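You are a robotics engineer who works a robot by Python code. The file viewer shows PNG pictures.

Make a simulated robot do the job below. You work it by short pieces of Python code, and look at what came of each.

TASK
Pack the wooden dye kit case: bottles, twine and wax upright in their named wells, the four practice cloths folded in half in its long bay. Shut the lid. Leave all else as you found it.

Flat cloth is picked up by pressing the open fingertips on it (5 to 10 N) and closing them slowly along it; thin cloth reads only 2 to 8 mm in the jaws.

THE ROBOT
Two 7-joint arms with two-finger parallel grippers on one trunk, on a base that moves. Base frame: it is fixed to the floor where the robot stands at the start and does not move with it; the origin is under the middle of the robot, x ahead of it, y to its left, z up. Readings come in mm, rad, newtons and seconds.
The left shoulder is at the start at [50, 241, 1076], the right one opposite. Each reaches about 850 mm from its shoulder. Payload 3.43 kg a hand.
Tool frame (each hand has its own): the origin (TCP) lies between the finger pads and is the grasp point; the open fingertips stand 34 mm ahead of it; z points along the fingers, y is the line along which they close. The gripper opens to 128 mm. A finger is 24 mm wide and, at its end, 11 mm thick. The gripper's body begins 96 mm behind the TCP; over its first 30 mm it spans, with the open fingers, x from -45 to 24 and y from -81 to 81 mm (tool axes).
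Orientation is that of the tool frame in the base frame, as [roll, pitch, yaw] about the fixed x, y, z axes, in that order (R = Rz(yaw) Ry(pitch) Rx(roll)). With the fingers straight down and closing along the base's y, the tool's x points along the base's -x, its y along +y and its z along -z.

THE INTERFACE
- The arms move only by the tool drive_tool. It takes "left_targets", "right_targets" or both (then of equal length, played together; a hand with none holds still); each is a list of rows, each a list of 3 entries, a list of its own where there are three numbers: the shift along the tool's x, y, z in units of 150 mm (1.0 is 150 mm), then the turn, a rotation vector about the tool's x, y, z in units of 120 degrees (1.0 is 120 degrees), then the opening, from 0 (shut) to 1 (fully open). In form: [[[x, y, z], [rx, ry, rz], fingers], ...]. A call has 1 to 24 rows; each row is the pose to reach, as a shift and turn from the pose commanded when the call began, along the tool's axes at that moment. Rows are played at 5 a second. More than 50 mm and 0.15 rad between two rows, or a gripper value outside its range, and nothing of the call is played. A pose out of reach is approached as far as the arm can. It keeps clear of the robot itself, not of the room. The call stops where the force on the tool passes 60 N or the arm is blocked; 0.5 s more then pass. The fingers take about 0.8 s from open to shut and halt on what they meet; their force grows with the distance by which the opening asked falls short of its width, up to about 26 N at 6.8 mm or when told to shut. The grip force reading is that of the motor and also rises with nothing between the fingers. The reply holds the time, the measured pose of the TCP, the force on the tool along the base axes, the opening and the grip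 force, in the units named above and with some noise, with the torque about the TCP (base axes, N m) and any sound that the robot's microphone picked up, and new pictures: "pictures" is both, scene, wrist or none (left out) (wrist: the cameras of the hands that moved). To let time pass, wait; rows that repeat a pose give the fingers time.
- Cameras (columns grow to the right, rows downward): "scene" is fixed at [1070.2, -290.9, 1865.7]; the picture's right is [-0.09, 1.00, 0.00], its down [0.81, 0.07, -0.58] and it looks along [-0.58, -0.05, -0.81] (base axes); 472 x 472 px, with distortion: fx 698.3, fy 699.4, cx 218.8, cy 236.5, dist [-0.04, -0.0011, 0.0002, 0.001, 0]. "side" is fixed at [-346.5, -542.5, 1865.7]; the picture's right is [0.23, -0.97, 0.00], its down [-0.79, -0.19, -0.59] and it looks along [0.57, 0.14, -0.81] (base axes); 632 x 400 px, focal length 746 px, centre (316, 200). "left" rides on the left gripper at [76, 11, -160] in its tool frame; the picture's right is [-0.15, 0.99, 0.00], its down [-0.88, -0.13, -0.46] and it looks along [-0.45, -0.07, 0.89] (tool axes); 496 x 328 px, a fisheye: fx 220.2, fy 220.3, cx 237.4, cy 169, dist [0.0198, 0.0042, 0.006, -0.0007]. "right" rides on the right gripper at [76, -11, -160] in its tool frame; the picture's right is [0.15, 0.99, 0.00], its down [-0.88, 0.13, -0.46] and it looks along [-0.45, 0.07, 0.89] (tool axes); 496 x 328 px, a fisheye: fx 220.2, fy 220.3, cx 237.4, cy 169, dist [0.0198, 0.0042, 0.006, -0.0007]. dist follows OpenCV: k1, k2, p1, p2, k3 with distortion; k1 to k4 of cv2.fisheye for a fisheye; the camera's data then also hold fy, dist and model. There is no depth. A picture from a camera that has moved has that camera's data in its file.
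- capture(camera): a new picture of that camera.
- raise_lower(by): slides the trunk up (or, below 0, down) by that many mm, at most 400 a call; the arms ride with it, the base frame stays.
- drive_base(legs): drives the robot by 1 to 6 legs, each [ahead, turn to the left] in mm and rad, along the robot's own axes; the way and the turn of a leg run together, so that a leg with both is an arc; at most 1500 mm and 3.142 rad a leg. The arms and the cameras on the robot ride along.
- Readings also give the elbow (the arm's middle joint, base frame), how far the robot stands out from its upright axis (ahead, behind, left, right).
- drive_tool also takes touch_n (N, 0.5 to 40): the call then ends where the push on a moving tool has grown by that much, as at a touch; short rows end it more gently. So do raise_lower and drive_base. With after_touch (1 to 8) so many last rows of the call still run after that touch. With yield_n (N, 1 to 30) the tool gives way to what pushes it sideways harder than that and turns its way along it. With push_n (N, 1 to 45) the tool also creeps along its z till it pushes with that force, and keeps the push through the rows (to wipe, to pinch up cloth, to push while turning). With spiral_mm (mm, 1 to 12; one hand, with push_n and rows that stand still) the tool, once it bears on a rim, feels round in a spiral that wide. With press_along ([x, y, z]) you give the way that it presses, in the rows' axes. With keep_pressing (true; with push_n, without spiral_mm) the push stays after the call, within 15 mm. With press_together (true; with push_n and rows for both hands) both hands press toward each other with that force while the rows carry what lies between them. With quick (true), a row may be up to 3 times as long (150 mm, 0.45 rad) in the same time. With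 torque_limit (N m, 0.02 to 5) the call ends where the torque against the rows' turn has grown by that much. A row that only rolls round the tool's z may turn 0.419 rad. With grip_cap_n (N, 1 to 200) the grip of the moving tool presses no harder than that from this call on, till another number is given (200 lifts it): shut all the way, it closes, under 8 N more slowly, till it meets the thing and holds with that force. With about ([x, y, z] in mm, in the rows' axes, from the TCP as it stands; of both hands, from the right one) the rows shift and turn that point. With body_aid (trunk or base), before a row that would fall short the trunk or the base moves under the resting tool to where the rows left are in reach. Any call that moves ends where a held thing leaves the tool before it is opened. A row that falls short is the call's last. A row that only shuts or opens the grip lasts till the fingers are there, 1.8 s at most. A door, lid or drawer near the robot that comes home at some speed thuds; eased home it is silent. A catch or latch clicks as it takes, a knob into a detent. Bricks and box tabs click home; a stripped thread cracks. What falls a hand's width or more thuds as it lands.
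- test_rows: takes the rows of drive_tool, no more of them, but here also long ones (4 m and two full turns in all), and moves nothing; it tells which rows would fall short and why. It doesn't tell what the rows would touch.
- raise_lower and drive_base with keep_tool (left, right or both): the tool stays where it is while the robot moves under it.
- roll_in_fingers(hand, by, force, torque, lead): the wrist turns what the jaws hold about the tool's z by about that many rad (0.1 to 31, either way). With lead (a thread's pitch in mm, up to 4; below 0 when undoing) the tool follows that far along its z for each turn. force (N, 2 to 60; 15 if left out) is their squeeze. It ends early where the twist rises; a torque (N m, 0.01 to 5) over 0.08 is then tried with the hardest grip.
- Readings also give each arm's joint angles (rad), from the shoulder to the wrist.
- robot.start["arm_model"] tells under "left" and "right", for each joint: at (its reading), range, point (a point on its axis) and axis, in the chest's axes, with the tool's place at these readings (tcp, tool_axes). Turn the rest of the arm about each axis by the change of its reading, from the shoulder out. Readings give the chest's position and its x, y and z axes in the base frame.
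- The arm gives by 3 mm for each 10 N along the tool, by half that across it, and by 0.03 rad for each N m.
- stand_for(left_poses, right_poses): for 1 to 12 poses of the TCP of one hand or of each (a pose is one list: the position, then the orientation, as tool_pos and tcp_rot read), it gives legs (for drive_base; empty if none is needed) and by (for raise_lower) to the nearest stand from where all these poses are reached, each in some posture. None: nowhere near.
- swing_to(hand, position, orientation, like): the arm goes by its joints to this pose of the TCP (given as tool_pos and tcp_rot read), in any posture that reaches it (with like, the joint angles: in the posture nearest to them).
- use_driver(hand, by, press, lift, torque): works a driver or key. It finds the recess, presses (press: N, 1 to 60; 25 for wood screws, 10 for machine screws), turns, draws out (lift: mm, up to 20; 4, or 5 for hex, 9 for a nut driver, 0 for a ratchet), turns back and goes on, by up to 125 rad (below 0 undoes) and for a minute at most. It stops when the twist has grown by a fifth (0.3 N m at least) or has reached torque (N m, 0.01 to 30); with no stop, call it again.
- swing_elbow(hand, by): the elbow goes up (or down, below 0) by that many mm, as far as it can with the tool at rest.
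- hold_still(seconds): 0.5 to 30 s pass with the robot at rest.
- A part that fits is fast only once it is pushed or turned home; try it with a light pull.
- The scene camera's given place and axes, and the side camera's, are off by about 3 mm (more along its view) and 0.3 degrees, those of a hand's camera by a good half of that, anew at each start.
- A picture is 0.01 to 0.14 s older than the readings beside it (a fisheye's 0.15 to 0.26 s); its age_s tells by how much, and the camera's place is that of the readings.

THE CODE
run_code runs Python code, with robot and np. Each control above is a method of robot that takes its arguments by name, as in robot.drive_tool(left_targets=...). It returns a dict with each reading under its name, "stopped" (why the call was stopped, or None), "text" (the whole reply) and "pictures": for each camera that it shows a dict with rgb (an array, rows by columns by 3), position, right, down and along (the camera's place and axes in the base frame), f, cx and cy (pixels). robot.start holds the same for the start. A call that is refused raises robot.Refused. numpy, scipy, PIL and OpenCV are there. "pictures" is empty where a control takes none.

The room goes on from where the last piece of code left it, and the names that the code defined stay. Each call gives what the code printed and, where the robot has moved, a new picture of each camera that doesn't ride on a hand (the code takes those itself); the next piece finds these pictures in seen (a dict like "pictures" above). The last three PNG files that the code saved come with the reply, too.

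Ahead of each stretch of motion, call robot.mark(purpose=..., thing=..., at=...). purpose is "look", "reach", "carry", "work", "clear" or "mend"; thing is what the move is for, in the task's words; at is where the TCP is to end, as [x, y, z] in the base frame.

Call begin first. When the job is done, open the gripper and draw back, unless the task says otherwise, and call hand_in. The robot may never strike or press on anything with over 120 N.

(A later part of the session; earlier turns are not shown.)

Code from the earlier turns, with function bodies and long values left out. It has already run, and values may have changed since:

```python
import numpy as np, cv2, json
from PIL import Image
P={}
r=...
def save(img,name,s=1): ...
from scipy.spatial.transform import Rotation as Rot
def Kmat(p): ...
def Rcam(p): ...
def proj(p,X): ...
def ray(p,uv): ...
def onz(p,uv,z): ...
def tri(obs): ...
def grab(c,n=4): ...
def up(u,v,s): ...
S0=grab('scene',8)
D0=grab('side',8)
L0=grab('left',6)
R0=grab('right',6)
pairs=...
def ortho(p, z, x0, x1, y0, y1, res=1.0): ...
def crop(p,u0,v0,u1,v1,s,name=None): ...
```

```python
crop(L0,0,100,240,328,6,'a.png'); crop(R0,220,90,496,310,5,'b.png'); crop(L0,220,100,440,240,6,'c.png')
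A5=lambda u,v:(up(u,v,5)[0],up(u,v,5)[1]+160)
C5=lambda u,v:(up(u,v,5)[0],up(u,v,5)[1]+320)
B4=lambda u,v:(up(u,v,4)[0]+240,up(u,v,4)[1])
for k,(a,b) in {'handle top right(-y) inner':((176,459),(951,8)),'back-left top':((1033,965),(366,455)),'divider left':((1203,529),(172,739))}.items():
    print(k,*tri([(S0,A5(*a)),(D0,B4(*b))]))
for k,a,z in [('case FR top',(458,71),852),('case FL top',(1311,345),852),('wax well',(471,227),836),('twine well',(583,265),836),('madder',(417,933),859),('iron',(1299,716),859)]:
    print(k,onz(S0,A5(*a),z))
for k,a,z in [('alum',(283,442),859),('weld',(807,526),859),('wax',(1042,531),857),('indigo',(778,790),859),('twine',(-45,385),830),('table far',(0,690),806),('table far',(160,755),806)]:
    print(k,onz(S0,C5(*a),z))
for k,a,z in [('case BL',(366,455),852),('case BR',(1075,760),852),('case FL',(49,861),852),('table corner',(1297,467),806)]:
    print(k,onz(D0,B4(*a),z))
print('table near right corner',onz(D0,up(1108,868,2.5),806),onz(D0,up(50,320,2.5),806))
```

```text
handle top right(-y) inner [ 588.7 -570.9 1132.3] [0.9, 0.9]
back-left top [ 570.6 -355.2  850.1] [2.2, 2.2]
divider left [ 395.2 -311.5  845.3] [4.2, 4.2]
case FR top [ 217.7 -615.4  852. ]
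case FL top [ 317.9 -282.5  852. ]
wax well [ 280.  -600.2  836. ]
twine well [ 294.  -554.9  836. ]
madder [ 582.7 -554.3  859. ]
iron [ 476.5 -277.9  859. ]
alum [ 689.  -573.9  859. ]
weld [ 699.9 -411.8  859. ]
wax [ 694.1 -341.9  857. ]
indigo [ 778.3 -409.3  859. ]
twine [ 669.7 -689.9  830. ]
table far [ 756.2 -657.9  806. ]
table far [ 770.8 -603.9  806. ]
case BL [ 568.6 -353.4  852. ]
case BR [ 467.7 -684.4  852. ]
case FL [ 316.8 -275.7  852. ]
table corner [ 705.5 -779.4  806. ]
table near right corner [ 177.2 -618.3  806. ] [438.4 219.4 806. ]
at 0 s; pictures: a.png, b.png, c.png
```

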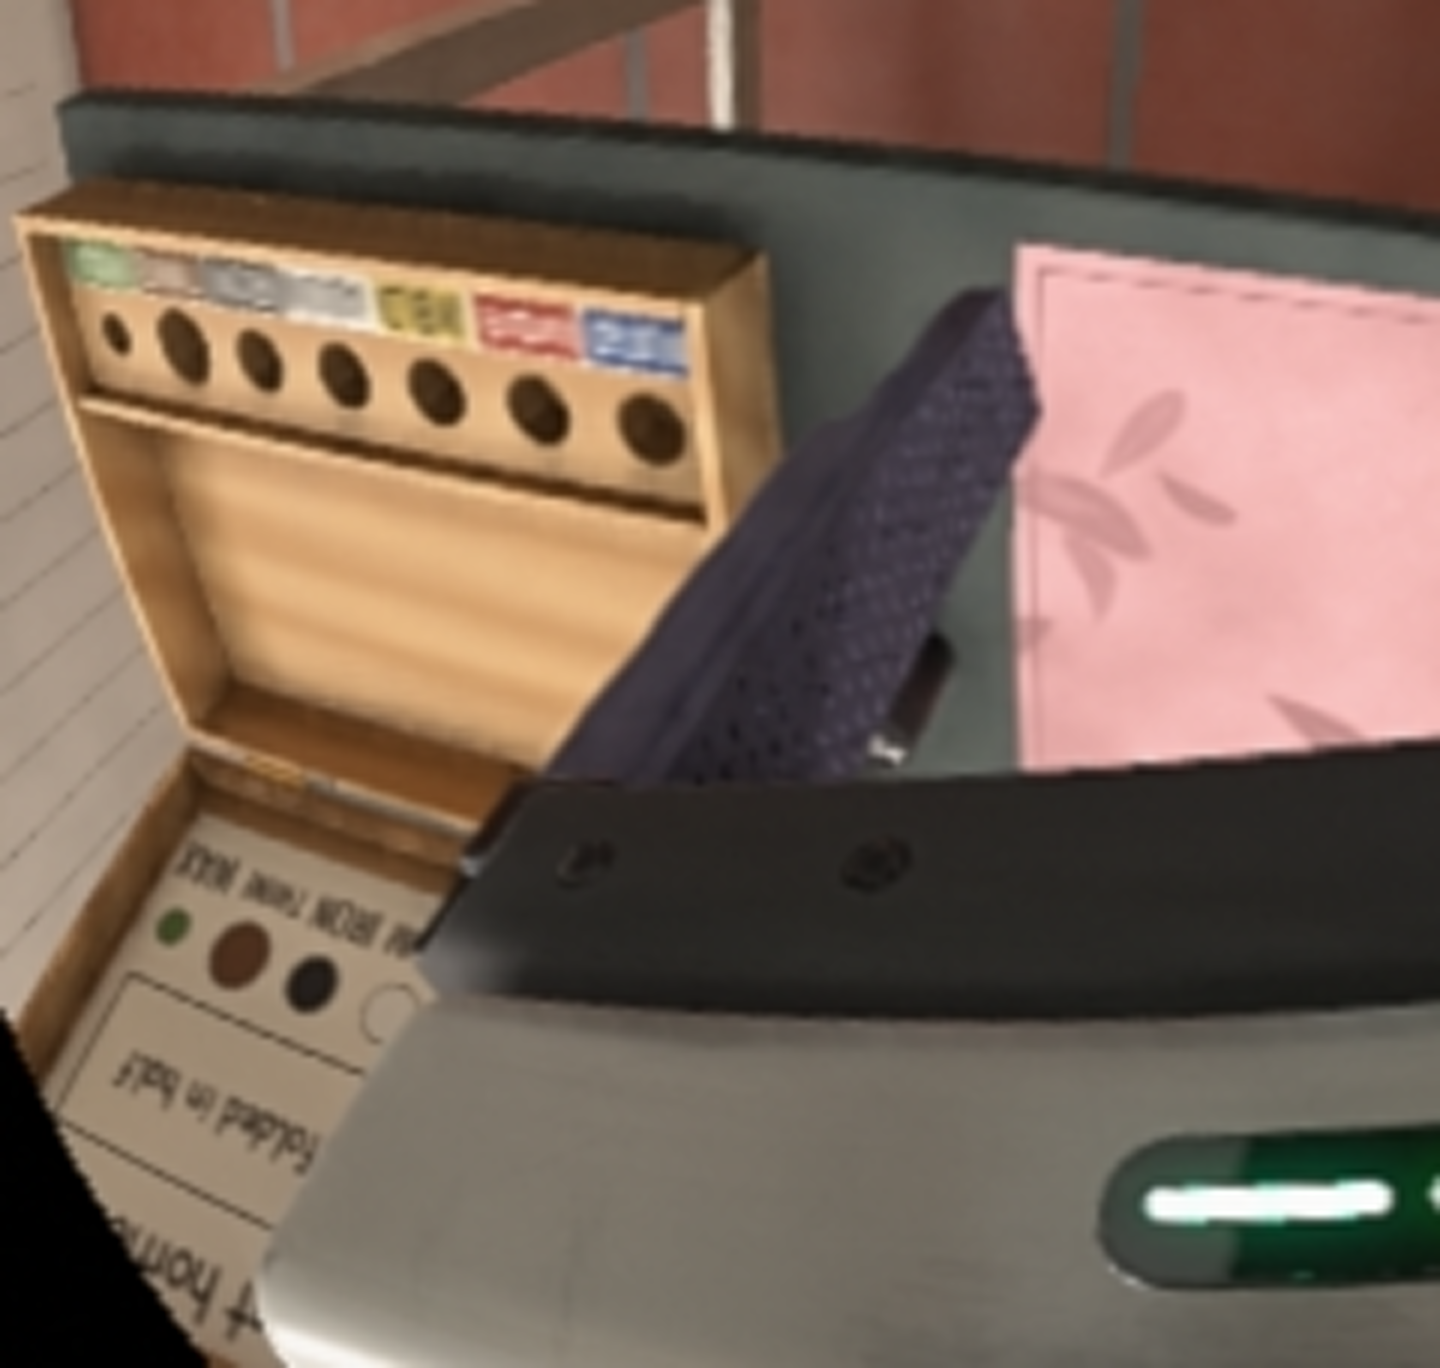

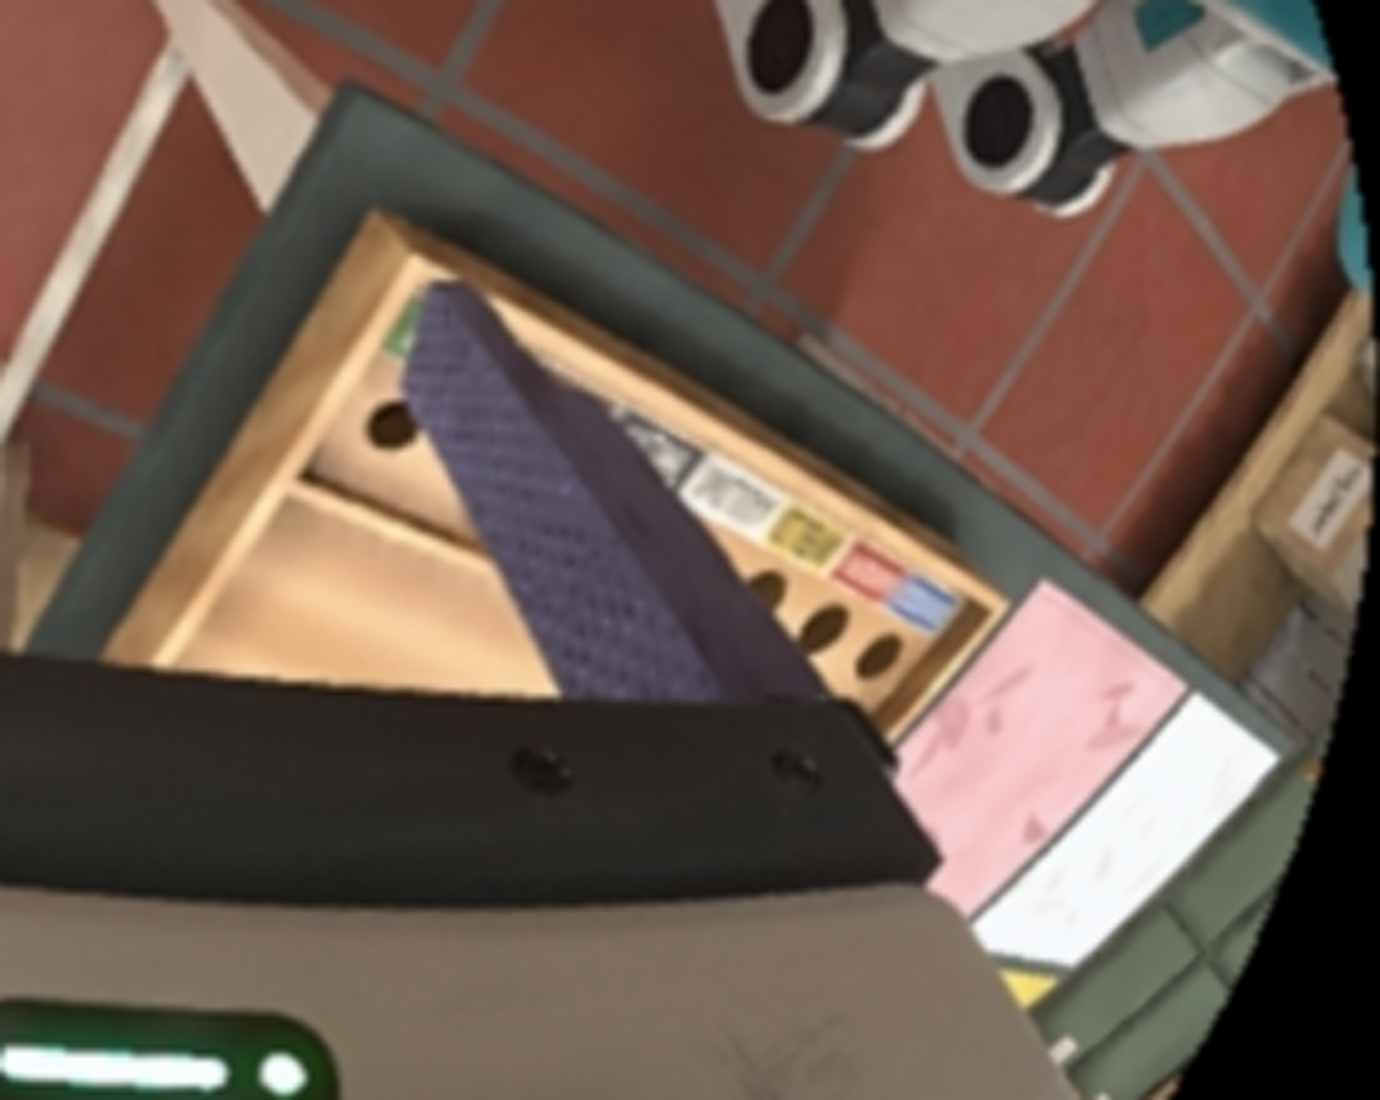

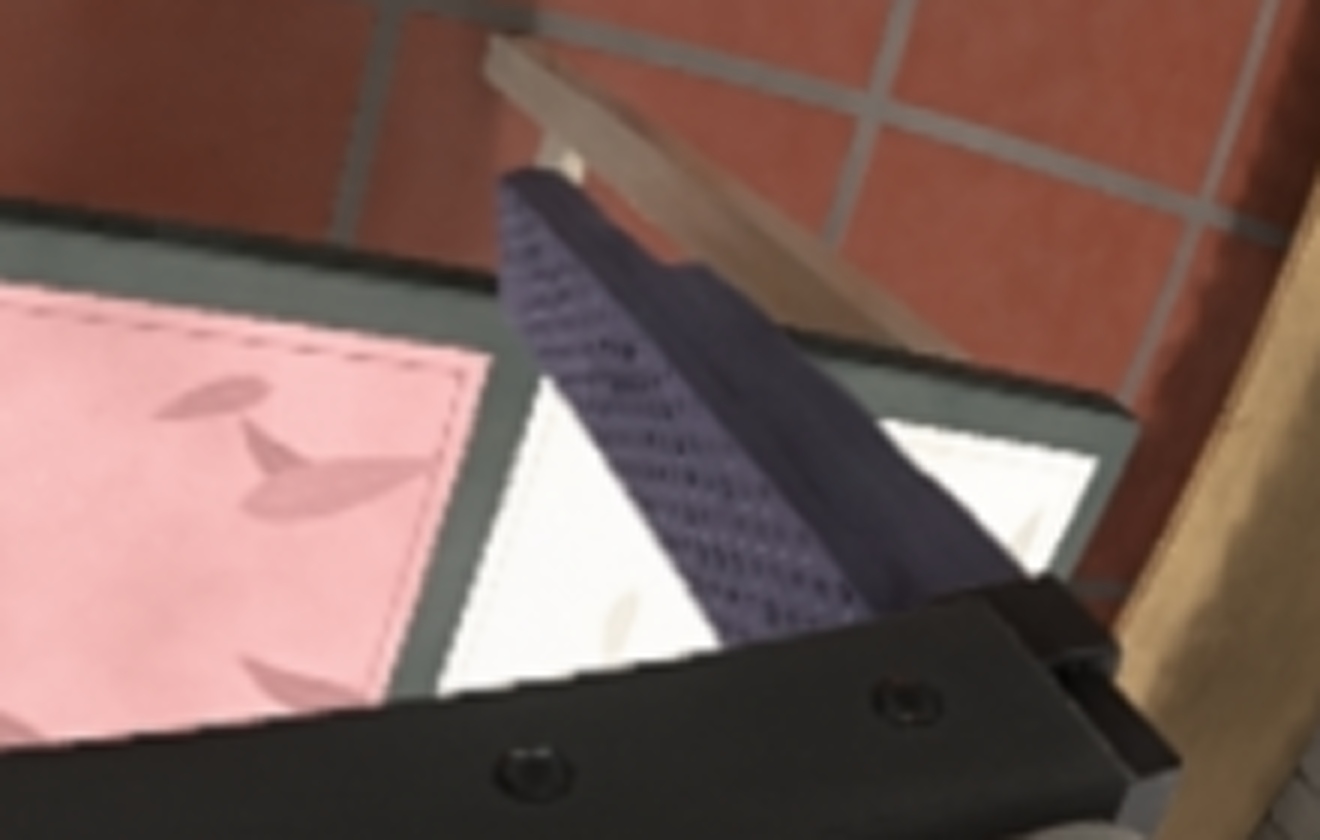

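```python
from scipy.optimize import least_squares
La=lambda u,v:(up(u,v,6)[0],up(u,v,6)[1]+100)
Lc=lambda u,v:(up(u,v,6)[0]+220,up(u,v,6)[1]+100)
Rb=lambda u,v:(up(u,v,5)[0]+220,up(u,v,5)[1]+90)
S3=lambda u,v:up(u,v,3); D25=lambda u,v:up(u,v,2.5)
IM={'S0':('scene',S0),'D0':('side',D0),'L0':('left',L0),'R0':('right',R0)}
OBS=[]
def ob(name,**kw):
    for im,uv in kw.items(): OBS.append((name,im,np.array(uv,float)))
ob('pNL',S0=S3(1324,891),D0=D25(244,395),L0=Lc(493,356),R0=Rb(1188,685))
ob('pNR',S0=S3(923,759),D0=D25(521,534),L0=La(1016,244),R0=Rb(1044,579))
ob('pFR',S0=C5(1306,246),D0=B4(176,488))
ob('pFL',S0=S3(1230,1271),D0=D25(447,187))
ob('oNR',S0=C5(1284,298),D0=B4(199,460))
ob('oNL',S0=S3(1219,1304),D0=D25(464,172))
ob('wNR',S0=S3(1358,902),D0=D25(222,382),R0=Rb(1198,693))
ob('wFR',S0=S3(1266,1285),D0=D25(426,177))
ob('yNR',S0=S3(1257,1321),D0=D25(441,161))
ob('wNL',L0=Lc(1098,459),R0=Rb(1282,756))
ob('cFL',S0=A5(1311,345),D0=B4(49,861),L0=La(702,302),R0=Rb(1008,605))
ob('cFR',S0=A5(458,71),L0=La(14,216),R0=Rb(413,253))
ob('cBR',D0=B4(1075,760),L0=La(190,742))
ob('Windigo',S0=A5(1167,460),D0=B4(188,821),L0=La(652,429),R0=Rb(878,657))
ob('Wmadder',S0=A5(1047,420),D0=B4(283,867),L0=La(538,410),R0=Rb(823,627))
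ob('Wweld',S0=A5(928,380),D0=B4(380,914),L0=La(437,392))
ob('Walum',S0=A5(811,341),D0=B4(479,962),L0=La(344,375))
ob('Wiron',S0=A5(696,303),D0=B4(580,1010),L0=La(260,360))
ob('Wtwine',S0=A5(583,265),L0=La(184,347))
ob('Wwax',S0=A5(471,227),L0=La(116,334),R0=Rb(393,425))
ob('iron',S0=A5(1299,716),D0=B4(138,562),L0=La(886,748))
ob('handleR',S0=A5(176,459),D0=B4(951,8))
CORR={c:np.zeros(6) for c in ['scene','side','left','right']}
def fix(p,cam,c=None):
    c=CORR[cam] if c is None else c
    R=Rcam(p); q=dict(p)
    q['position']=np.asarray(p['position'])+R.T@c[:3]
    R2=Rot.from_rotvec(np.radians(c[3:])).as_matrix()@R
    q['right'],q['down'],q['along']=R2
    return q
PT={}
ZP={}  # name -> (z, sigma)
def bundle(verbose=True):
    names=sorted({o[0] for o in OBS}); cams=['scene','side','left','right']
    X0=[]
    for n in names:
        oo=[(IM[i][1],uv) for m,i,uv in OBS if m==n]
        X0.append(tri(oo)[0] if len(oo)>1 else onz(*oo[0],ZP[n][0]))
    x0=np.concatenate([np.zeros(24),np.ravel(X0)])
    def res(x):
        cs={c:x[6*i:6*i+6] for i,c in enumerate(cams)}; X=dict(zip(names,x[24:].reshape(-1,3)))
        ims={k:fix(p,c,cs[c]) for k,(c,p) in IM.items()}
        r=[(proj(ims[i],X[n])[0]-uv)/0.4 for n,i,uv in OBS]
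        for c in cams:
            s=1 if c in('scene','side') else .55
            r.append(cs[c]/(s*np.array([2.5,2.5,4,.25,.25,.25])))
        r.append([(X[n][2]-z)/s for n,(z,s) in ZP.items() if n in X])
        g=[X[n][2] for n in names if n[0] in 'powy' and n[1] in 'NF']; r.append((np.array(g)-np.mean(g))/.3)
        g=[X[n][2] for n in names if n[0]=='W']; r.append((np.array(g)-np.mean(g))/.2)
        return np.concatenate(r)
    s=least_squares(res,x0,loss='soft_l1')
    for i,c in enumerate(cams): CORR[c]=s.x[6*i:6*i+6]
    PT.update(zip(names,s.x[24:].reshape(-1,3)))
    r=res(s.x)[:2*len(OBS)].reshape(-1,2)*.4
    print('rms',np.sqrt((r**2).mean()),'worst',[(OBS[i][:2],r[i]) for i in np.argsort(-np.hypot(*r.T))[:4]])
    if verbose:
        for c in cams: print(c,np.round(CORR[c],2).tolist())
bundle()
d=PT['Windigo']-PT['Wwax']; ANG=np.arctan2(d[1],d[0])-np.pi/2; print('ang',np.degrees(ANG))
RT=Rot.from_euler('z',ANG).as_matrix()
T=lambda X:np.asarray(X,float)@RT
B=lambda U:np.asarray(U,float)@RT.T
for n,X in PT.items(): print(n,X,T(X))
def orthoT(p,z,u0,u1,v0,v1,res=1.0,grid=None):
    us=np.arange(u1,u0,-res); vs=np.arange(v1,v0,-res)
    Ug,Vg=np.meshgrid(us,vs,indexing='ij')
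    X=B(np.stack([Ug.ravel(),Vg.ravel(),np.full(Ug.size,z)],1))
    uv=proj(p,X).reshape(*Ug.shape,2).astype(np.float32)
    im=cv2.remap(p['rgb'],uv[...,0],uv[...,1],cv2.INTER_CUBIC)
    if grid:
        for g in np.arange(np.ceil(u0/grid)*grid,u1,grid):
            y=int(round((u1-g)/res)); ov=im.copy(); cv2.line(ov,(0,y),(im.shape[1],y),(0,255,255),1); im=cv2.addWeighted(im,.6,ov,.4,0); cv2.putText(im,str(int(g)),(2,y-2),0,.4,(0,255,255),1)
        for g in np.arange(np.ceil(v0/grid)*grid,v1,grid):
            x=int(round((v1-g)/res)); ov=im.copy(); cv2.line(ov,(x,0),(x,im.shape[0]),(0,255,255),1); im=cv2.addWeighted(im,.6,ov,.4,0); cv2.putText(im,str(int(g)),(x+2,12),0,.4,(0,255,255),1)
    return im
save(np.vstack([orthoT(fix(R0,'right'),0,-1200,1600,-2400,1200,4,400),orthoT(fix(L0,'left'),0,-1200,1600,-2400,1200,4,400)]),'a.png')
save(np.vstack([orthoT(fix(D0,'side'),0,-1200,1600,-2400,1200,4,400),orthoT(fix(S0,'scene'),0,-1200,1600,-2400,1200,4,400)]),'b.png')
```

```text
rms 0.2913405802557728 worst [(('handleR', 'D0'), array([-2.,  0.])), (('iron', 'L0'), array([-1. , -0.4])), (('oNL', 'D0'), array([-0.7, -0.1])), (('iron', 'S0'), array([0.6, 0.2]))]
scene [-0.65, 0.58, -1.02, 0.15, -0.24, -0.06]
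side [0.68, 1.67, -3.04, -0.08, -0.1, 0.25]
left [-0.43, -0.72, -0.04, -0.08, -0.01, 0.11]
right [0.76, 1.44, 0.46, 0.05, 0.11, -0.14]
ang -16.933341224294086
Walum [ 322.6 -460.3  832.4] [ 442.7 -346.3  832.4]
Windigo [ 363.7 -325.6  832.4] [ 442.8 -205.6  832.4]
Wiron [ 309.2 -505.1  832.4] [ 442.9 -393.1  832.4]
Wmadder [ 349.8 -370.4  832.4] [ 442.5 -252.5  832.4]
Wtwine [ 295.3 -550.2  832.4] [ 442.7 -440.4  832.4]
Wwax [ 281.5 -595.6  832.4] [ 442.8 -487.8  832.4]
Wweld [ 336.3 -415.3  832.4] [ 442.7 -299.3  832.4]
cBR [ 474.4 -688.5  847.7] [ 654.4 -520.5  847.7]
cFL [ 319.9 -277.4  847.9] [ 386.8 -172.2  847.9]
cFR [ 218.6 -610.7  847.8] [ 387.  -520.5  847.8]
handleR [ 591.5 -568.9 1132. ] [ 731.5 -372.  1132. ]
iron [ 479.5 -272.4  856.8] [ 538.  -120.9  856.8]
oNL [664.3 -31.1 803. ] [644.6 163.7 803. ]
oNR [ 592.1 -269.3  803. ] [644.9 -85.2 803. ]
pFL [645.6 -24.  802.9] [624.6 165.1 802.9]
pFR [ 572.7 -263.1  802.9] [624.5 -84.9 802.9]
pNL [406.2  47.4 802.9] [374.8 163.7 802.9]
pNR [ 333.7 -190.9  803.1] [374.9 -85.4 803.1]
wFR [651.7  -5.  803. ] [624.9 185.  803. ]
wNL [483.8 303.3 803. ] [374.5 431.1 803. ]
wNR [412.4  67.2 803. ] [375.  184.4 803. ]
yNR [671.7 -11.  803. ] [645.7 185.1 803. ]
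at 0 s; pictures: a.png, b.png
```

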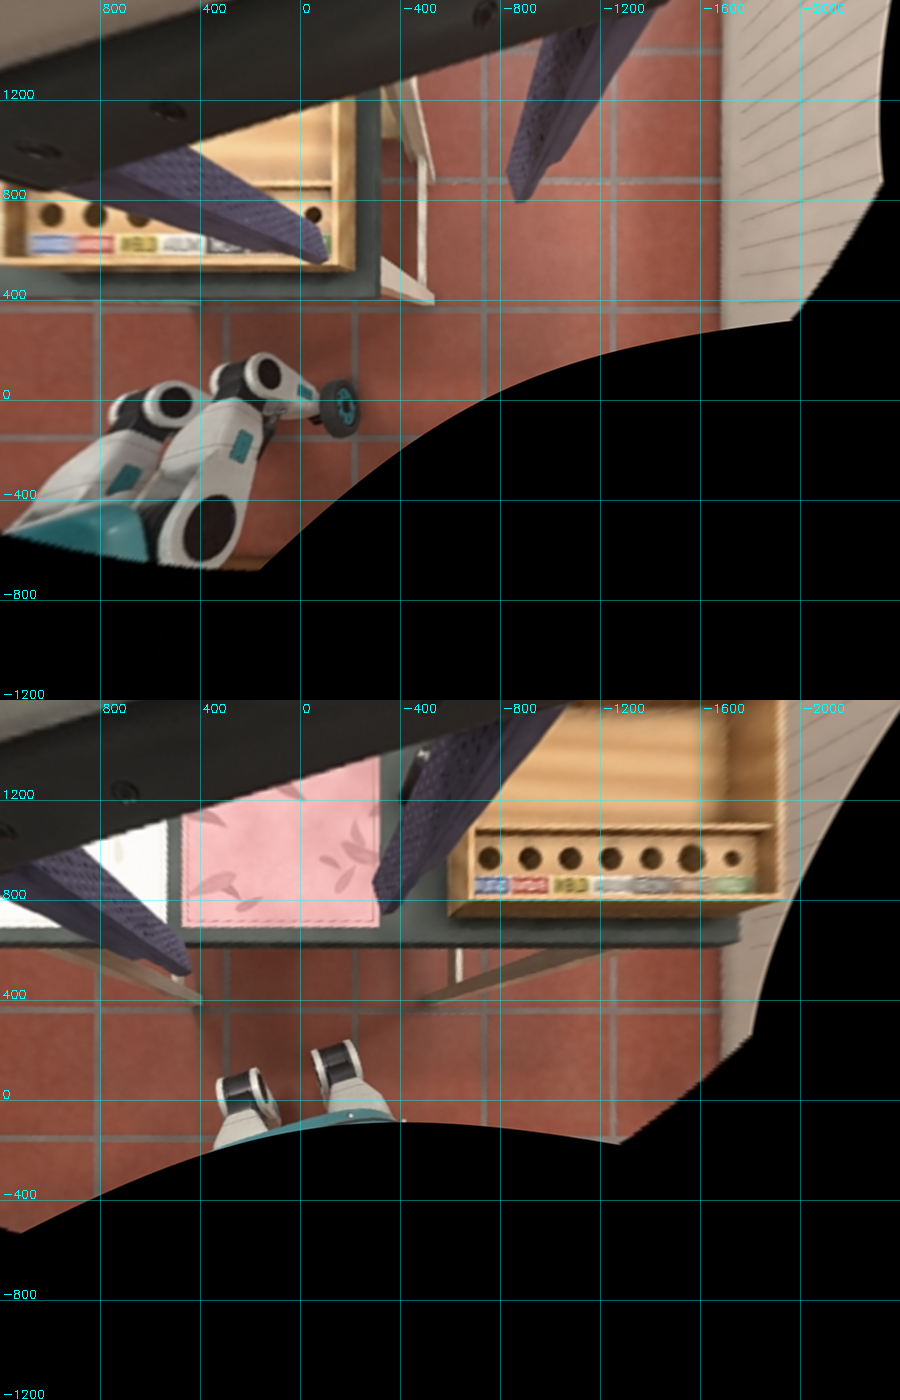

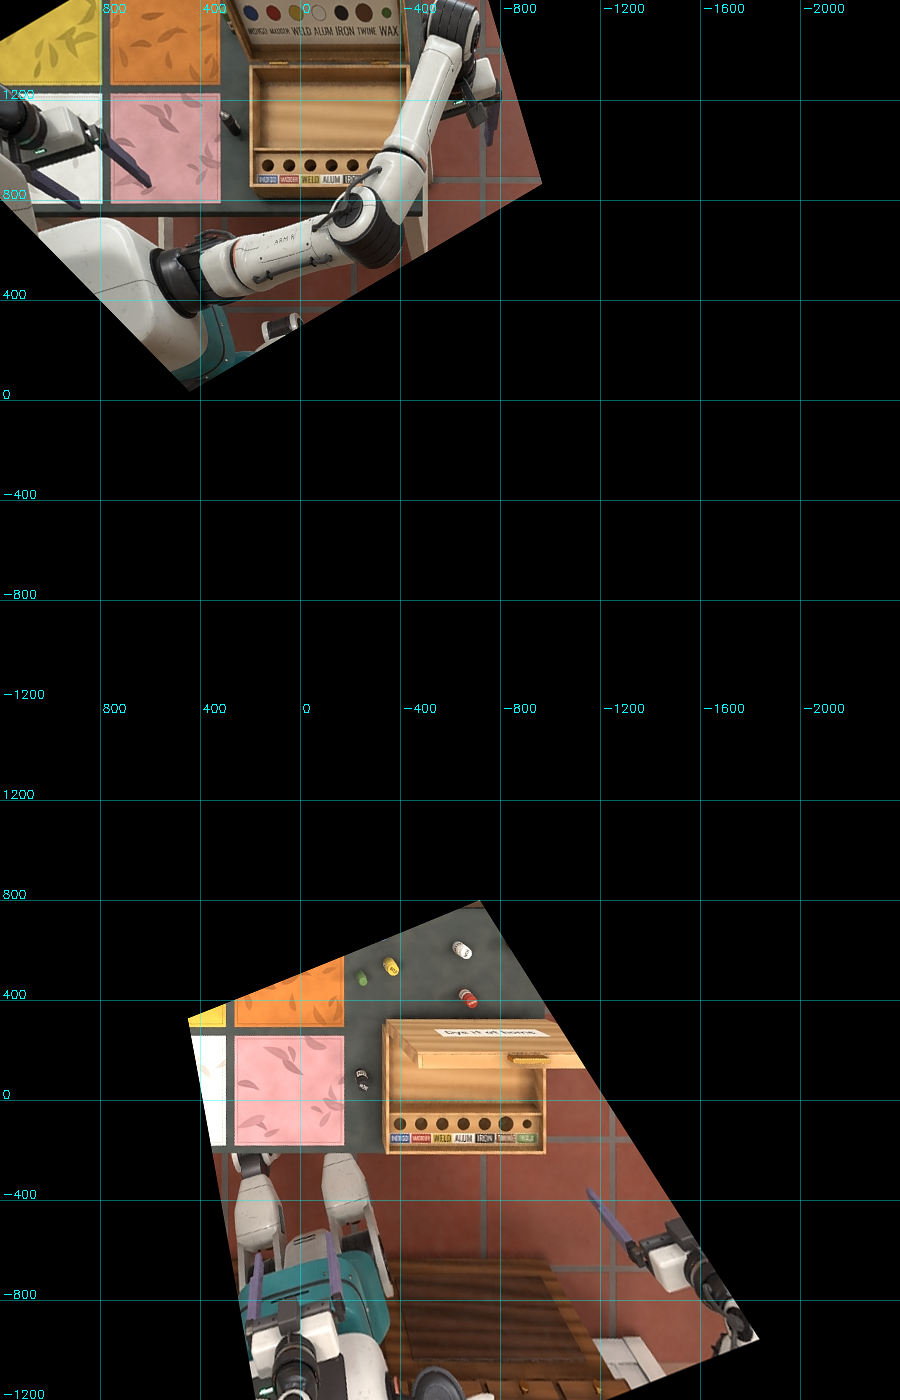

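```python
def onv(p,uv,v):
    d=T(ray(p,uv)); o=T(p['position']); return o+d*(v-o[1])/d[1]
def onu(p,uv,u):
    d=T(ray(p,uv)); o=T(p['position']); return o+d*(u-o[0])/d[0]
Sf,Df,Lf,Rf=fix(S0,'scene'),fix(D0,'side'),fix(L0,'left'),fix(R0,'right')
for k,a in {'lid TL outer':(886,779),'lid TL rim':(922,696),'lid BL outer':(996,1046),'case BL bottom':(1033,1022),'case BL top':(1033,965),'case FL bottom':(1308,415),'handle L top back':(355,553),'handle L top front':(366,531)}.items(): print(k,onv(Sf,A5(*a),-172.2 if 'handle' not in k else -320.5))
for k,a in {'lid TR outer':(1300,190),'lid TR rim':(1282,224),'lid BR rim':(1082,750)}.items(): print(k,onv(Df,B4(*a),-520.5))
print('case FL bottom',onv(Df,B4(57,918),-172.2),onv(Lf,La(766,253),-172.2), onv(Rf,Rb(378,209),-520.5))
print('divider',T(onz(Sf,A5(1203,529),842)),T(tri([(Sf,A5(1203,529)),(Df,B4(172,739)),(Lf,La(708,525))])[0]))
print('bay floor corner BL',onu(Df,B4(372,530),646.4),onv(Df,B4(372,530),-180.2), 'BR',onv(Lf,La(228,680),-512.5))
print('table corners',T(onz(Rf,Rb(345,92),802)),T(onz(Lf,La(60,108),802)),T(onz(Lf,Lc(1140,420),802)),T(onz(Df,B4(1297,467),802)),T(onz(Rf,Rb(1298,755),802)))
ITEM={}
for k,a,z in [('madder',A5(417,933),856.5),('iron',A5(1299,716),856.5),('alum',C5(283,442),856.5),('weld',C5(807,526),856.5),('wax',C5(1042,531),854),('indigo',C5(778,792),856.5),('twine',C5(-40,385),810)]:
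    ITEM[k]=T(onz(Sf,a,z)); print(k,ITEM[k])
print('wax top',T(tri([(Sf,C5(1042,531)),(Df,B4(388,254))])[0]))
print('teal screw',tri([(Lf,up(408,12,2)),(Sf,S3(1114,454))]))
save(np.hstack([orthoT(Sf,832.4,380,500,-530,-160,.3,20)]),'a.png')
crop(S0,280,0,472,300,5,'b.png'); crop(D0,0,60,260,400,4,'c.png')
```

```text
lid TL outer [ 735.  -172.2 1106.6]
lid TL rim [ 712.3 -172.2 1111.3]
lid BL outer [ 679.3 -172.2  841. ]
case BL bottom [ 649.8 -172.2  801. ]
case BL top [ 648.6 -172.2  841. ]
case FL bottom [ 382.6 -172.2  799.3]
handle L top back [ 732.9 -320.5 1119.9]
handle L top front [ 726.7 -320.5 1121.3]
lid TR outer [ 720.1 -520.5 1118.7]
lid TR rim [ 703.3 -520.5 1115.5]
lid BR rim [ 666.1 -520.5  840.9]
case FL bottom [ 387.6 -172.2  803.9] [ 388.1 -172.2  803.2] [ 386.9 -520.5  805. ]
divider [ 471.5 -181.4  842. ] [ 470.3 -181.4  842. ]
bay floor corner BL [ 646.4 -179.9  805.9] [ 645.9 -180.2  806.5] BR [ 638.8 -512.5  816.5]
table corners [ 358.7 -548.5  802. ] [ 357.9 -538.5  802. ] [356.  446.1 802. ] [ 911.6 -541.9  802. ] [363.5 473.9 802. ]
madder [ 719.8 -356.3  856.5]
iron [ 537.9 -122.   856.5]
alum [ 827.3 -344.5  856.5]
weld [ 790.8 -186.   856.5]
wax [ 764.8 -120.7  854. ]
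indigo [ 865.7 -160.8  856.5]
twine [ 837.2 -467.8  810. ]
wax top [ 765.4 -120.1  856.2]
teal screw (array([138. , -79. , 877.3]), [0.2, 0.2])
at 0 s; pictures: a.png, b.png, c.png
```

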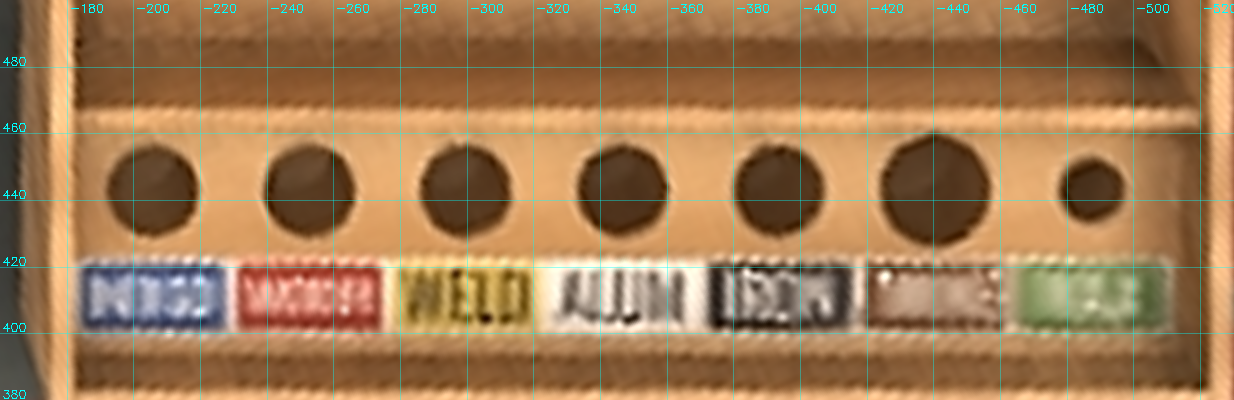

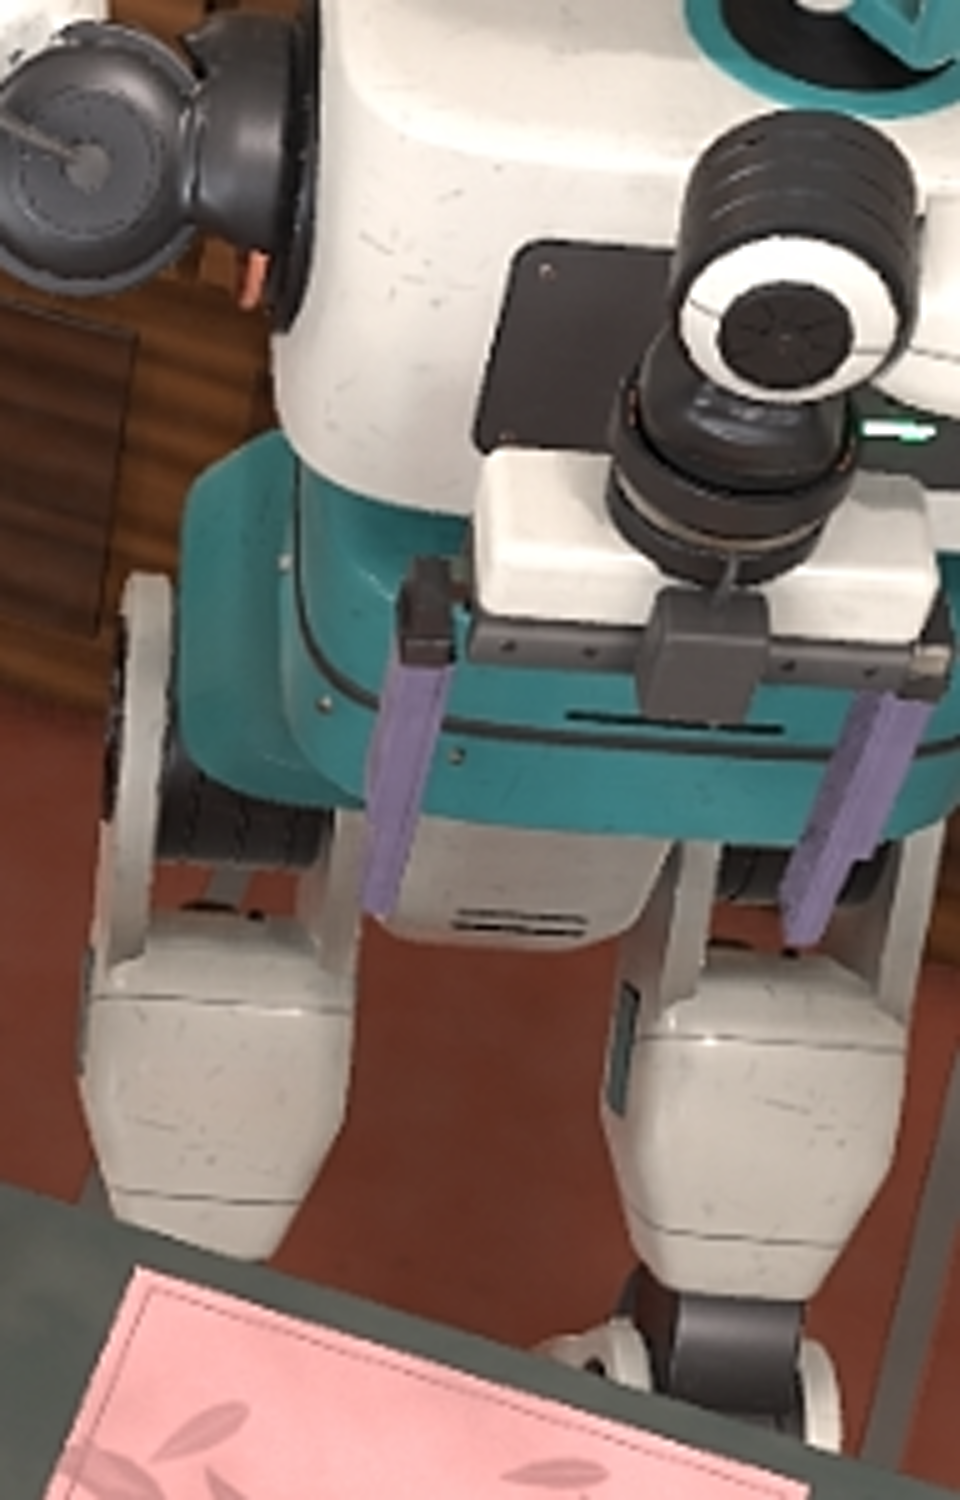

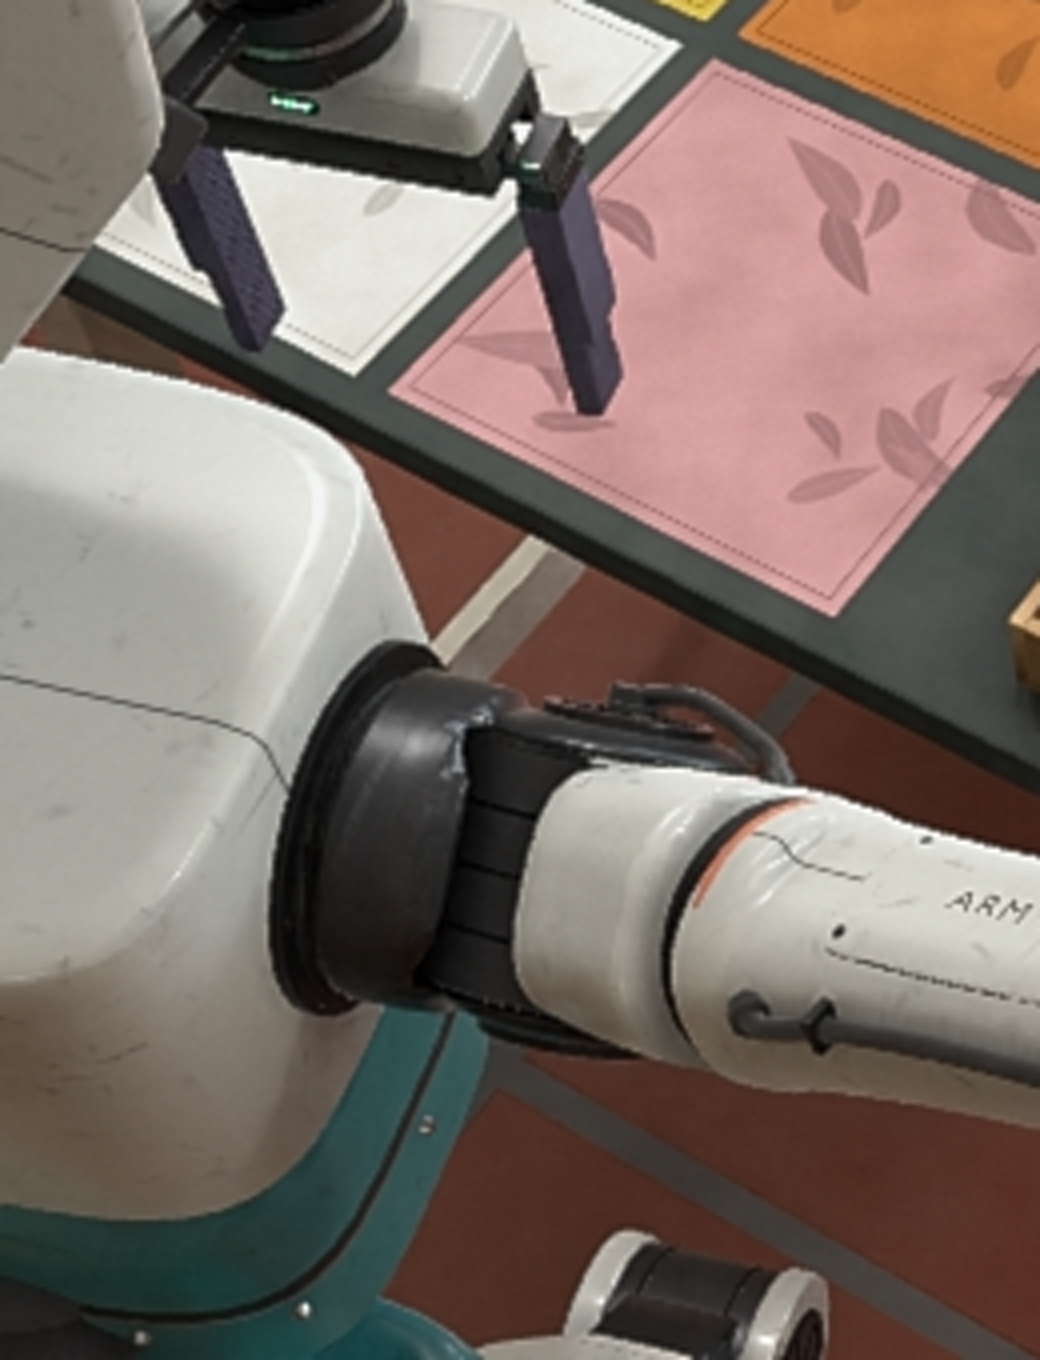

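```python
def circ(c,r,z,n=48):
    a=np.linspace(0,2*np.pi,n); return B(np.stack([c[0]+r*np.cos(a),c[1]+r*np.sin(a),np.full(n,z)],1))
def view(p,center,half,s,curves=(),col=(0,255,255)):
    c=np.round(center).astype(int); u0,v0=c[0]-half,c[1]-half
    M=np.array([[s,0,-u0*s+(s-1)/2],[0,s,-v0*s+(s-1)/2]],float)
    im=cv2.warpAffine(p['rgb'],M,(2*half*s,2*half*s),flags=cv2.INTER_CUBIC)
    for X in curves:
        q=proj(p,X)@M[:,:2].T+M[:,2]
        for a in q: cv2.circle(im,(int(round(a[0])),int(round(a[1]))),1,col,-1)
    return im
ims=[]
for k in ['madder','iron','alum','weld','wax']:
    c=ITEM[k]; cur=[circ(c,11,856.5),circ(c,12.3,802),circ(c,12.3,840)] if k!='wax' else [circ(c,8.3,854),circ(c,8.3,802)]
    ims.append(view(Sf,proj(Sf,B([c[0],c[1],830]))[0],20,12,cur))
c=ITEM['iron']; ims.append(view(Df,proj(Df,B([c[0],c[1],830]))[0],20,12,[circ(c,11,856.5),circ(c,12.3,802),circ(c,12.3,840)]))
save(np.vstack([np.hstack(ims[:3]),np.hstack(ims[3:])]),'a.png')

AM=robot.start['arm_model']
def fk(h,q):
    m=AM[h]; R=np.eye(3); t=np.zeros(3); pts=[]; axs=[]
    for i in range(7):
        p=np.array(m['point'][i]); a=np.array(m['axis'][i]); a=a/np.linalg.norm(a)
        pts.append(R@p+t); axs.append(R@a)
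        th=q[i]-m['at'][i]; K=np.array([[0,-a[2],a[1]],[a[2],0,-a[0]],[-a[1],a[0],0]])
        Ri=np.eye(3)+np.sin(th)*K+(1-np.cos(th))*K@K
        t=R@(p-Ri@p)+t; R=R@Ri
    return R@np.array(m['tcp'])+t, R@np.array(m['tool_axes']).T, np.array(pts), np.array(axs)
for h in AM:
    x,R,pts,axs=fk(h,AM[h]['at']); print(h,np.linalg.norm(pts[3]-pts[1]),np.linalg.norm(pts[5]-pts[3]),np.linalg.norm(x-pts[5]))
    for q4 in [0.035,.2,.4,.6,1,1.5,2,2.5]:
        q=list(AM[h]['at']); q[3]=q4; x,R,pts,axs=fk(h,q); print(q4,np.linalg.norm(pts[5]-pts[1]).round(),end='; ')
    print()
print(robot.test_rows(right_targets=[[[-1,1,0],[0,0,0],1]])['text'])
```

```text
left 310.61154196198186 300.6983372085719 236.00038135562409
0.035 611.0; 0.2 611.0; 0.4 606.0; 0.6 595.0; 1 555.0; 1.5 474.0; 2 363.0; 2.5 230.0; 
right 310.56743229128193 300.66225236966477 236.00002118643974
0.035 611.0; 0.2 611.0; 0.4 606.0; 0.6 595.0; 1 554.0; 1.5 474.0; 2 363.0; 2.5 230.0; 
every row is in reach
at 0 s; pictures: scene, side, a.png
```

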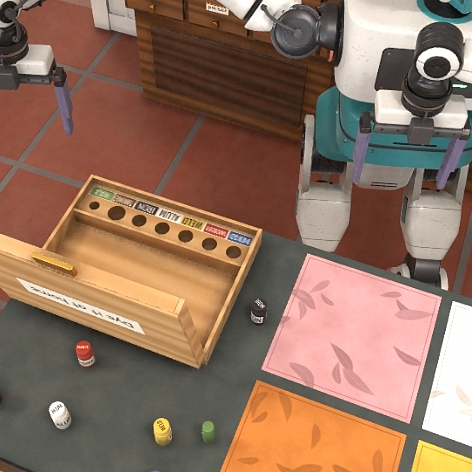

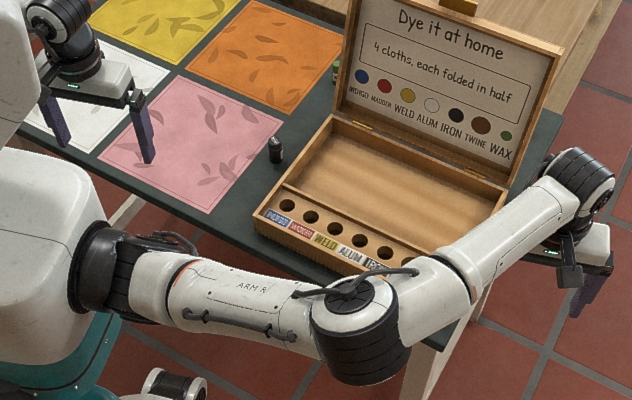

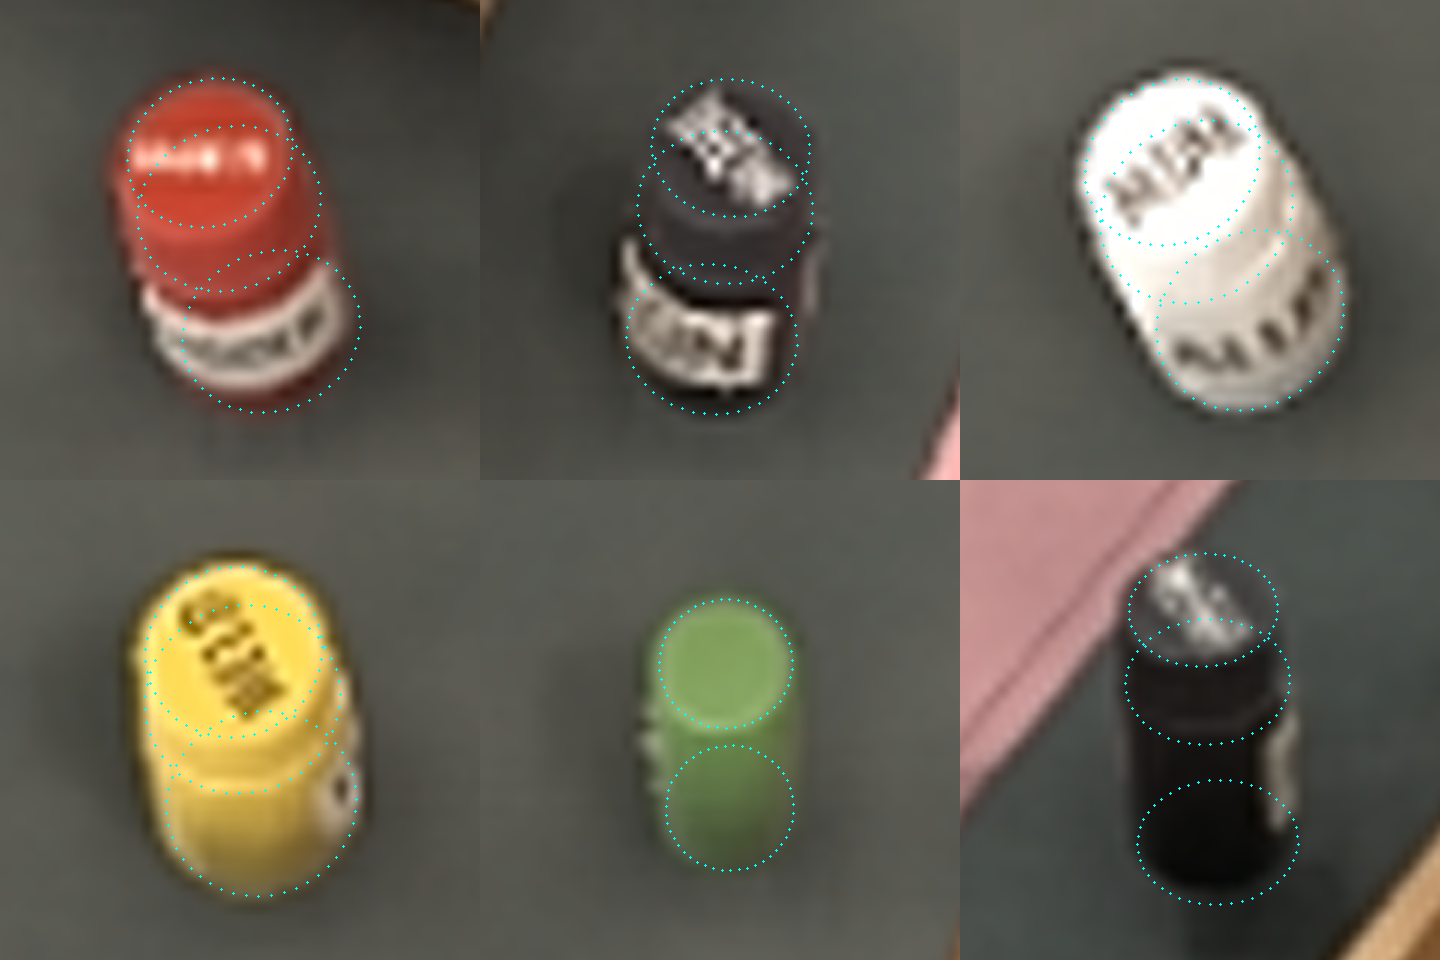

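```python
def ori(az,tilt):
    # az: heading of the camera side (tool x); tilt>0: fingers lean towards az, wrist away from it
    a=np.array([np.cos(np.radians(az)),np.sin(np.radians(az)),0]); t=np.radians(tilt); ez=np.array([0,0,1.])
    z=-np.cos(t)*ez+np.sin(t)*a; x=np.cos(t)*a+np.sin(t)*ez
    return np.stack([x,np.cross(z,x),z],1)
GZ=26.5
def gp(G,az,tilt,g=GZ):
    R=ori(az,tilt); return (np.asarray(G,float)-g*R[:,2],R)
lid_a=np.radians(101.3); lid_dir=np.array([-np.cos(lid_a),0,np.sin(lid_a)]); lid_n=np.array([lid_dir[2],0,-lid_dir[0]]); HINGE=np.array([654,0,848.])
def boxd(Q,lo,hi):
    d=np.maximum(np.array(lo)-Q,Q-np.array(hi)); return np.linalg.norm(np.maximum(d,0),axis=1)+np.minimum(d.max(1),0)
def lid_dist(X):
    X=np.atleast_2d(X); Q=np.stack([(X-HINGE)@lid_dir,X[:,1],(X-HINGE)@lid_n],1)
    return np.minimum(boxd(Q,[0,-521,0],[270,-172,26]),boxd(Q,[270,-373,5],[290,-320,24]))
def boxpts(lo,hi,n=4):
    g=np.meshgrid(*[np.linspace(a,b,max(2,int((b-a)/15)+2)) for a,b in zip(lo,hi)]); return np.stack([x.ravel() for x in g],1)
def hand_pts(h,w=50):
    cy=11 if h=='left' else -11
    return np.vstack([boxpts([-12,-w/2-11,-10],[12,w/2+11,34]),boxpts([-13,-w/2-20,-96],[13,w/2+20,-10]),boxpts([-45,-20,-135],[0,20,-96]),boxpts([-26,-max(70,w/2+17),-150],[26,max(70,w/2+17),-96]),boxpts([-42,-42,-200],[42,42,-150]),boxpts([40,cy-25,-200],[102,cy+25,-148])])
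def elbow_circle(S,W,h,sw):
    d=np.linalg.norm(W-S); n=(W-S)/d; a=(310.6**2-300.7**2+d*d)/(2*d); r=np.sqrt(max(310.6**2-a*a,0))+5
    upv=np.array([0,0,1.])-n*n[2]; upv/=np.linalg.norm(upv); out=np.cross(n,upv)*(1 if h=='right' else -1)
    return S+a*n+r*(np.cos(np.radians(sw))*out+np.sin(np.radians(sw))*upv)
def swivel(S,W,E,h):
    n=(W-S)/np.linalg.norm(W-S); upv=np.array([0,0,1.])-n*n[2]; upv/=np.linalg.norm(upv); out=np.cross(n,upv)*(1 if h=='right' else -1)
    return np.degrees(np.arctan2((E-S)@upv,(E-S)@out))
def shoulder(st,h):
    u,v,hd,z=st; c,s=np.cos(np.radians(hd)),np.sin(np.radians(hd)); y=241 if h=='left' else -241
    return np.array([u+50*c-y*s,v+50*s+y*c,z])
def seg(a,b,n=14): return a+(b-a)*np.linspace(0,1,n)[:,None]
def armclear(S,E,W): return min(lid_dist(seg(S,E)).min()-50,lid_dist(E)[0]-62,lid_dist(seg(E,W)).min()-42,lid_dist(W)[0]-55)
def evalpose(st,h,pose,sws=(-30,0,30,60)):
    p,R=pose; W=p-236*R[:,2]; S=shoulder(st,h)
    return int(np.linalg.norm(W-S)),int(lid_dist(p+hand_pts(h)@R.T).min()),[int(armclear(S,elbow_circle(S,W,h,sw),W)) for sw in sws]
for h in AM:
    x,R,pts,axs=fk(h,AM[h]['at']); print(h,'swivel',swivel(pts[1],pts[5],pts[3],h))
WELL={k:T(PT['W'+k]) for k in ITEM}
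PK={'twine':(90,10),'alum':(100,20),'madder':(165,40),'weld':(120,30),'indigo':(95,30),'wax':(115,30)}
for st in [(530,-850,100,1225),(480,-830,95,1225),(440,-800,90,1225),(560,-800,90,1225)]:
    print(st,shoulder(st,'right'))
    for k,(az,t) in PK.items():
        print('  ',k,evalpose(st,'right',gp([*ITEM[k][:2],850],az,t)),evalpose(st,'right',gp([*WELL[k][:2],856],95,t)))
```

```text
left swivel 12.878744595381018
right swivel 23.368949822162975
(530, -850, 100, 1225) [ 758.7 -758.9 1225. ]
   twine (282, 49, [49, 49, 49, 49]) (429, 159, [-43, 0, 98, 157])
   alum (360, 47, [56, 56, 56, 56]) (462, 155, [-45, -5, 83, 143])
   madder (417, 15, [103, 103, 103, 103]) (483, 147, [-52, -27, 54, 119])
   weld (492, 37, [72, 72, 72, 72]) (470, 151, [-49, -14, 70, 133])
   indigo (504, 85, [92, 92, 92, 92]) (539, 151, [-69, -19, 50, 105])
   wax (543, 12, [37, 37, 37, 37]) (363, 157, [-45, -23, 97, 169])
(480, -830, 95, 1225) [ 715.7 -759.2 1225. ]
   twine (297, 49, [49, 49, 49, 49]) (399, 159, [-44, 0, 103, 164])
   alum (372, 47, [56, 56, 56, 56]) (435, 155, [-44, -5, 88, 150])
   madder (432, 15, [103, 103, 103, 103]) (457, 147, [-52, -28, 59, 128])
   weld (502, 37, [72, 72, 72, 72]) (443, 151, [-49, -14, 75, 142])
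   indigo (516, 85, [92, 92, 92, 92]) (517, 151, [-69, -19, 59, 119])
   wax (550, 12, [37, 37, 37, 37]) (329, 157, [-44, -24, 102, 175])
(440, -800, 90, 1225) [ 681. -750. 1225.]
   twine (306, 49, [49, 49, 49, 49]) (370, 159, [-44, -1, 105, 166])
   alum (378, 47, [56, 56, 56, 56]) (408, 155, [-45, -5, 92, 155])
   madder (439, 15, [103, 103, 103, 103]) (432, 147, [-52, -28, 64, 135])
   weld (505, 37, [72, 72, 72, 72]) (416, 151, [-49, -14, 80, 147])
   indigo (520, 85, [92, 92, 92, 92]) (492, 151, [-66, -19, 67, 129])
   wax (549, 12, [37, 37, 37, 37]) (297, 157, [-45, -23, 107, 177])
(560, -800, 90, 1225) [ 801. -750. 1225.]
   twine (266, 49, [49, 49, 49, 49]) (455, 159, [-43, 0, 93, 150])
   alum (344, 47, [56, 56, 56, 56]) (486, 155, [-45, -5, 77, 135])
   madder (399, 15, [103, 103, 103, 103]) (504, 147, [-53, -27, 47, 109])
   weld (477, 37, [72, 72, 72, 72]) (492, 151, [-50, -14, 64, 125])
   indigo (487, 85, [92, 92, 92, 92]) (558, 151, [-69, -19, 40, 92])
   wax (531, 12, [37, 37, 37, 37]) (397, 157, [-49, -23, 93, 162])
at 0 s; pictures: none, as the robot has not moved
```

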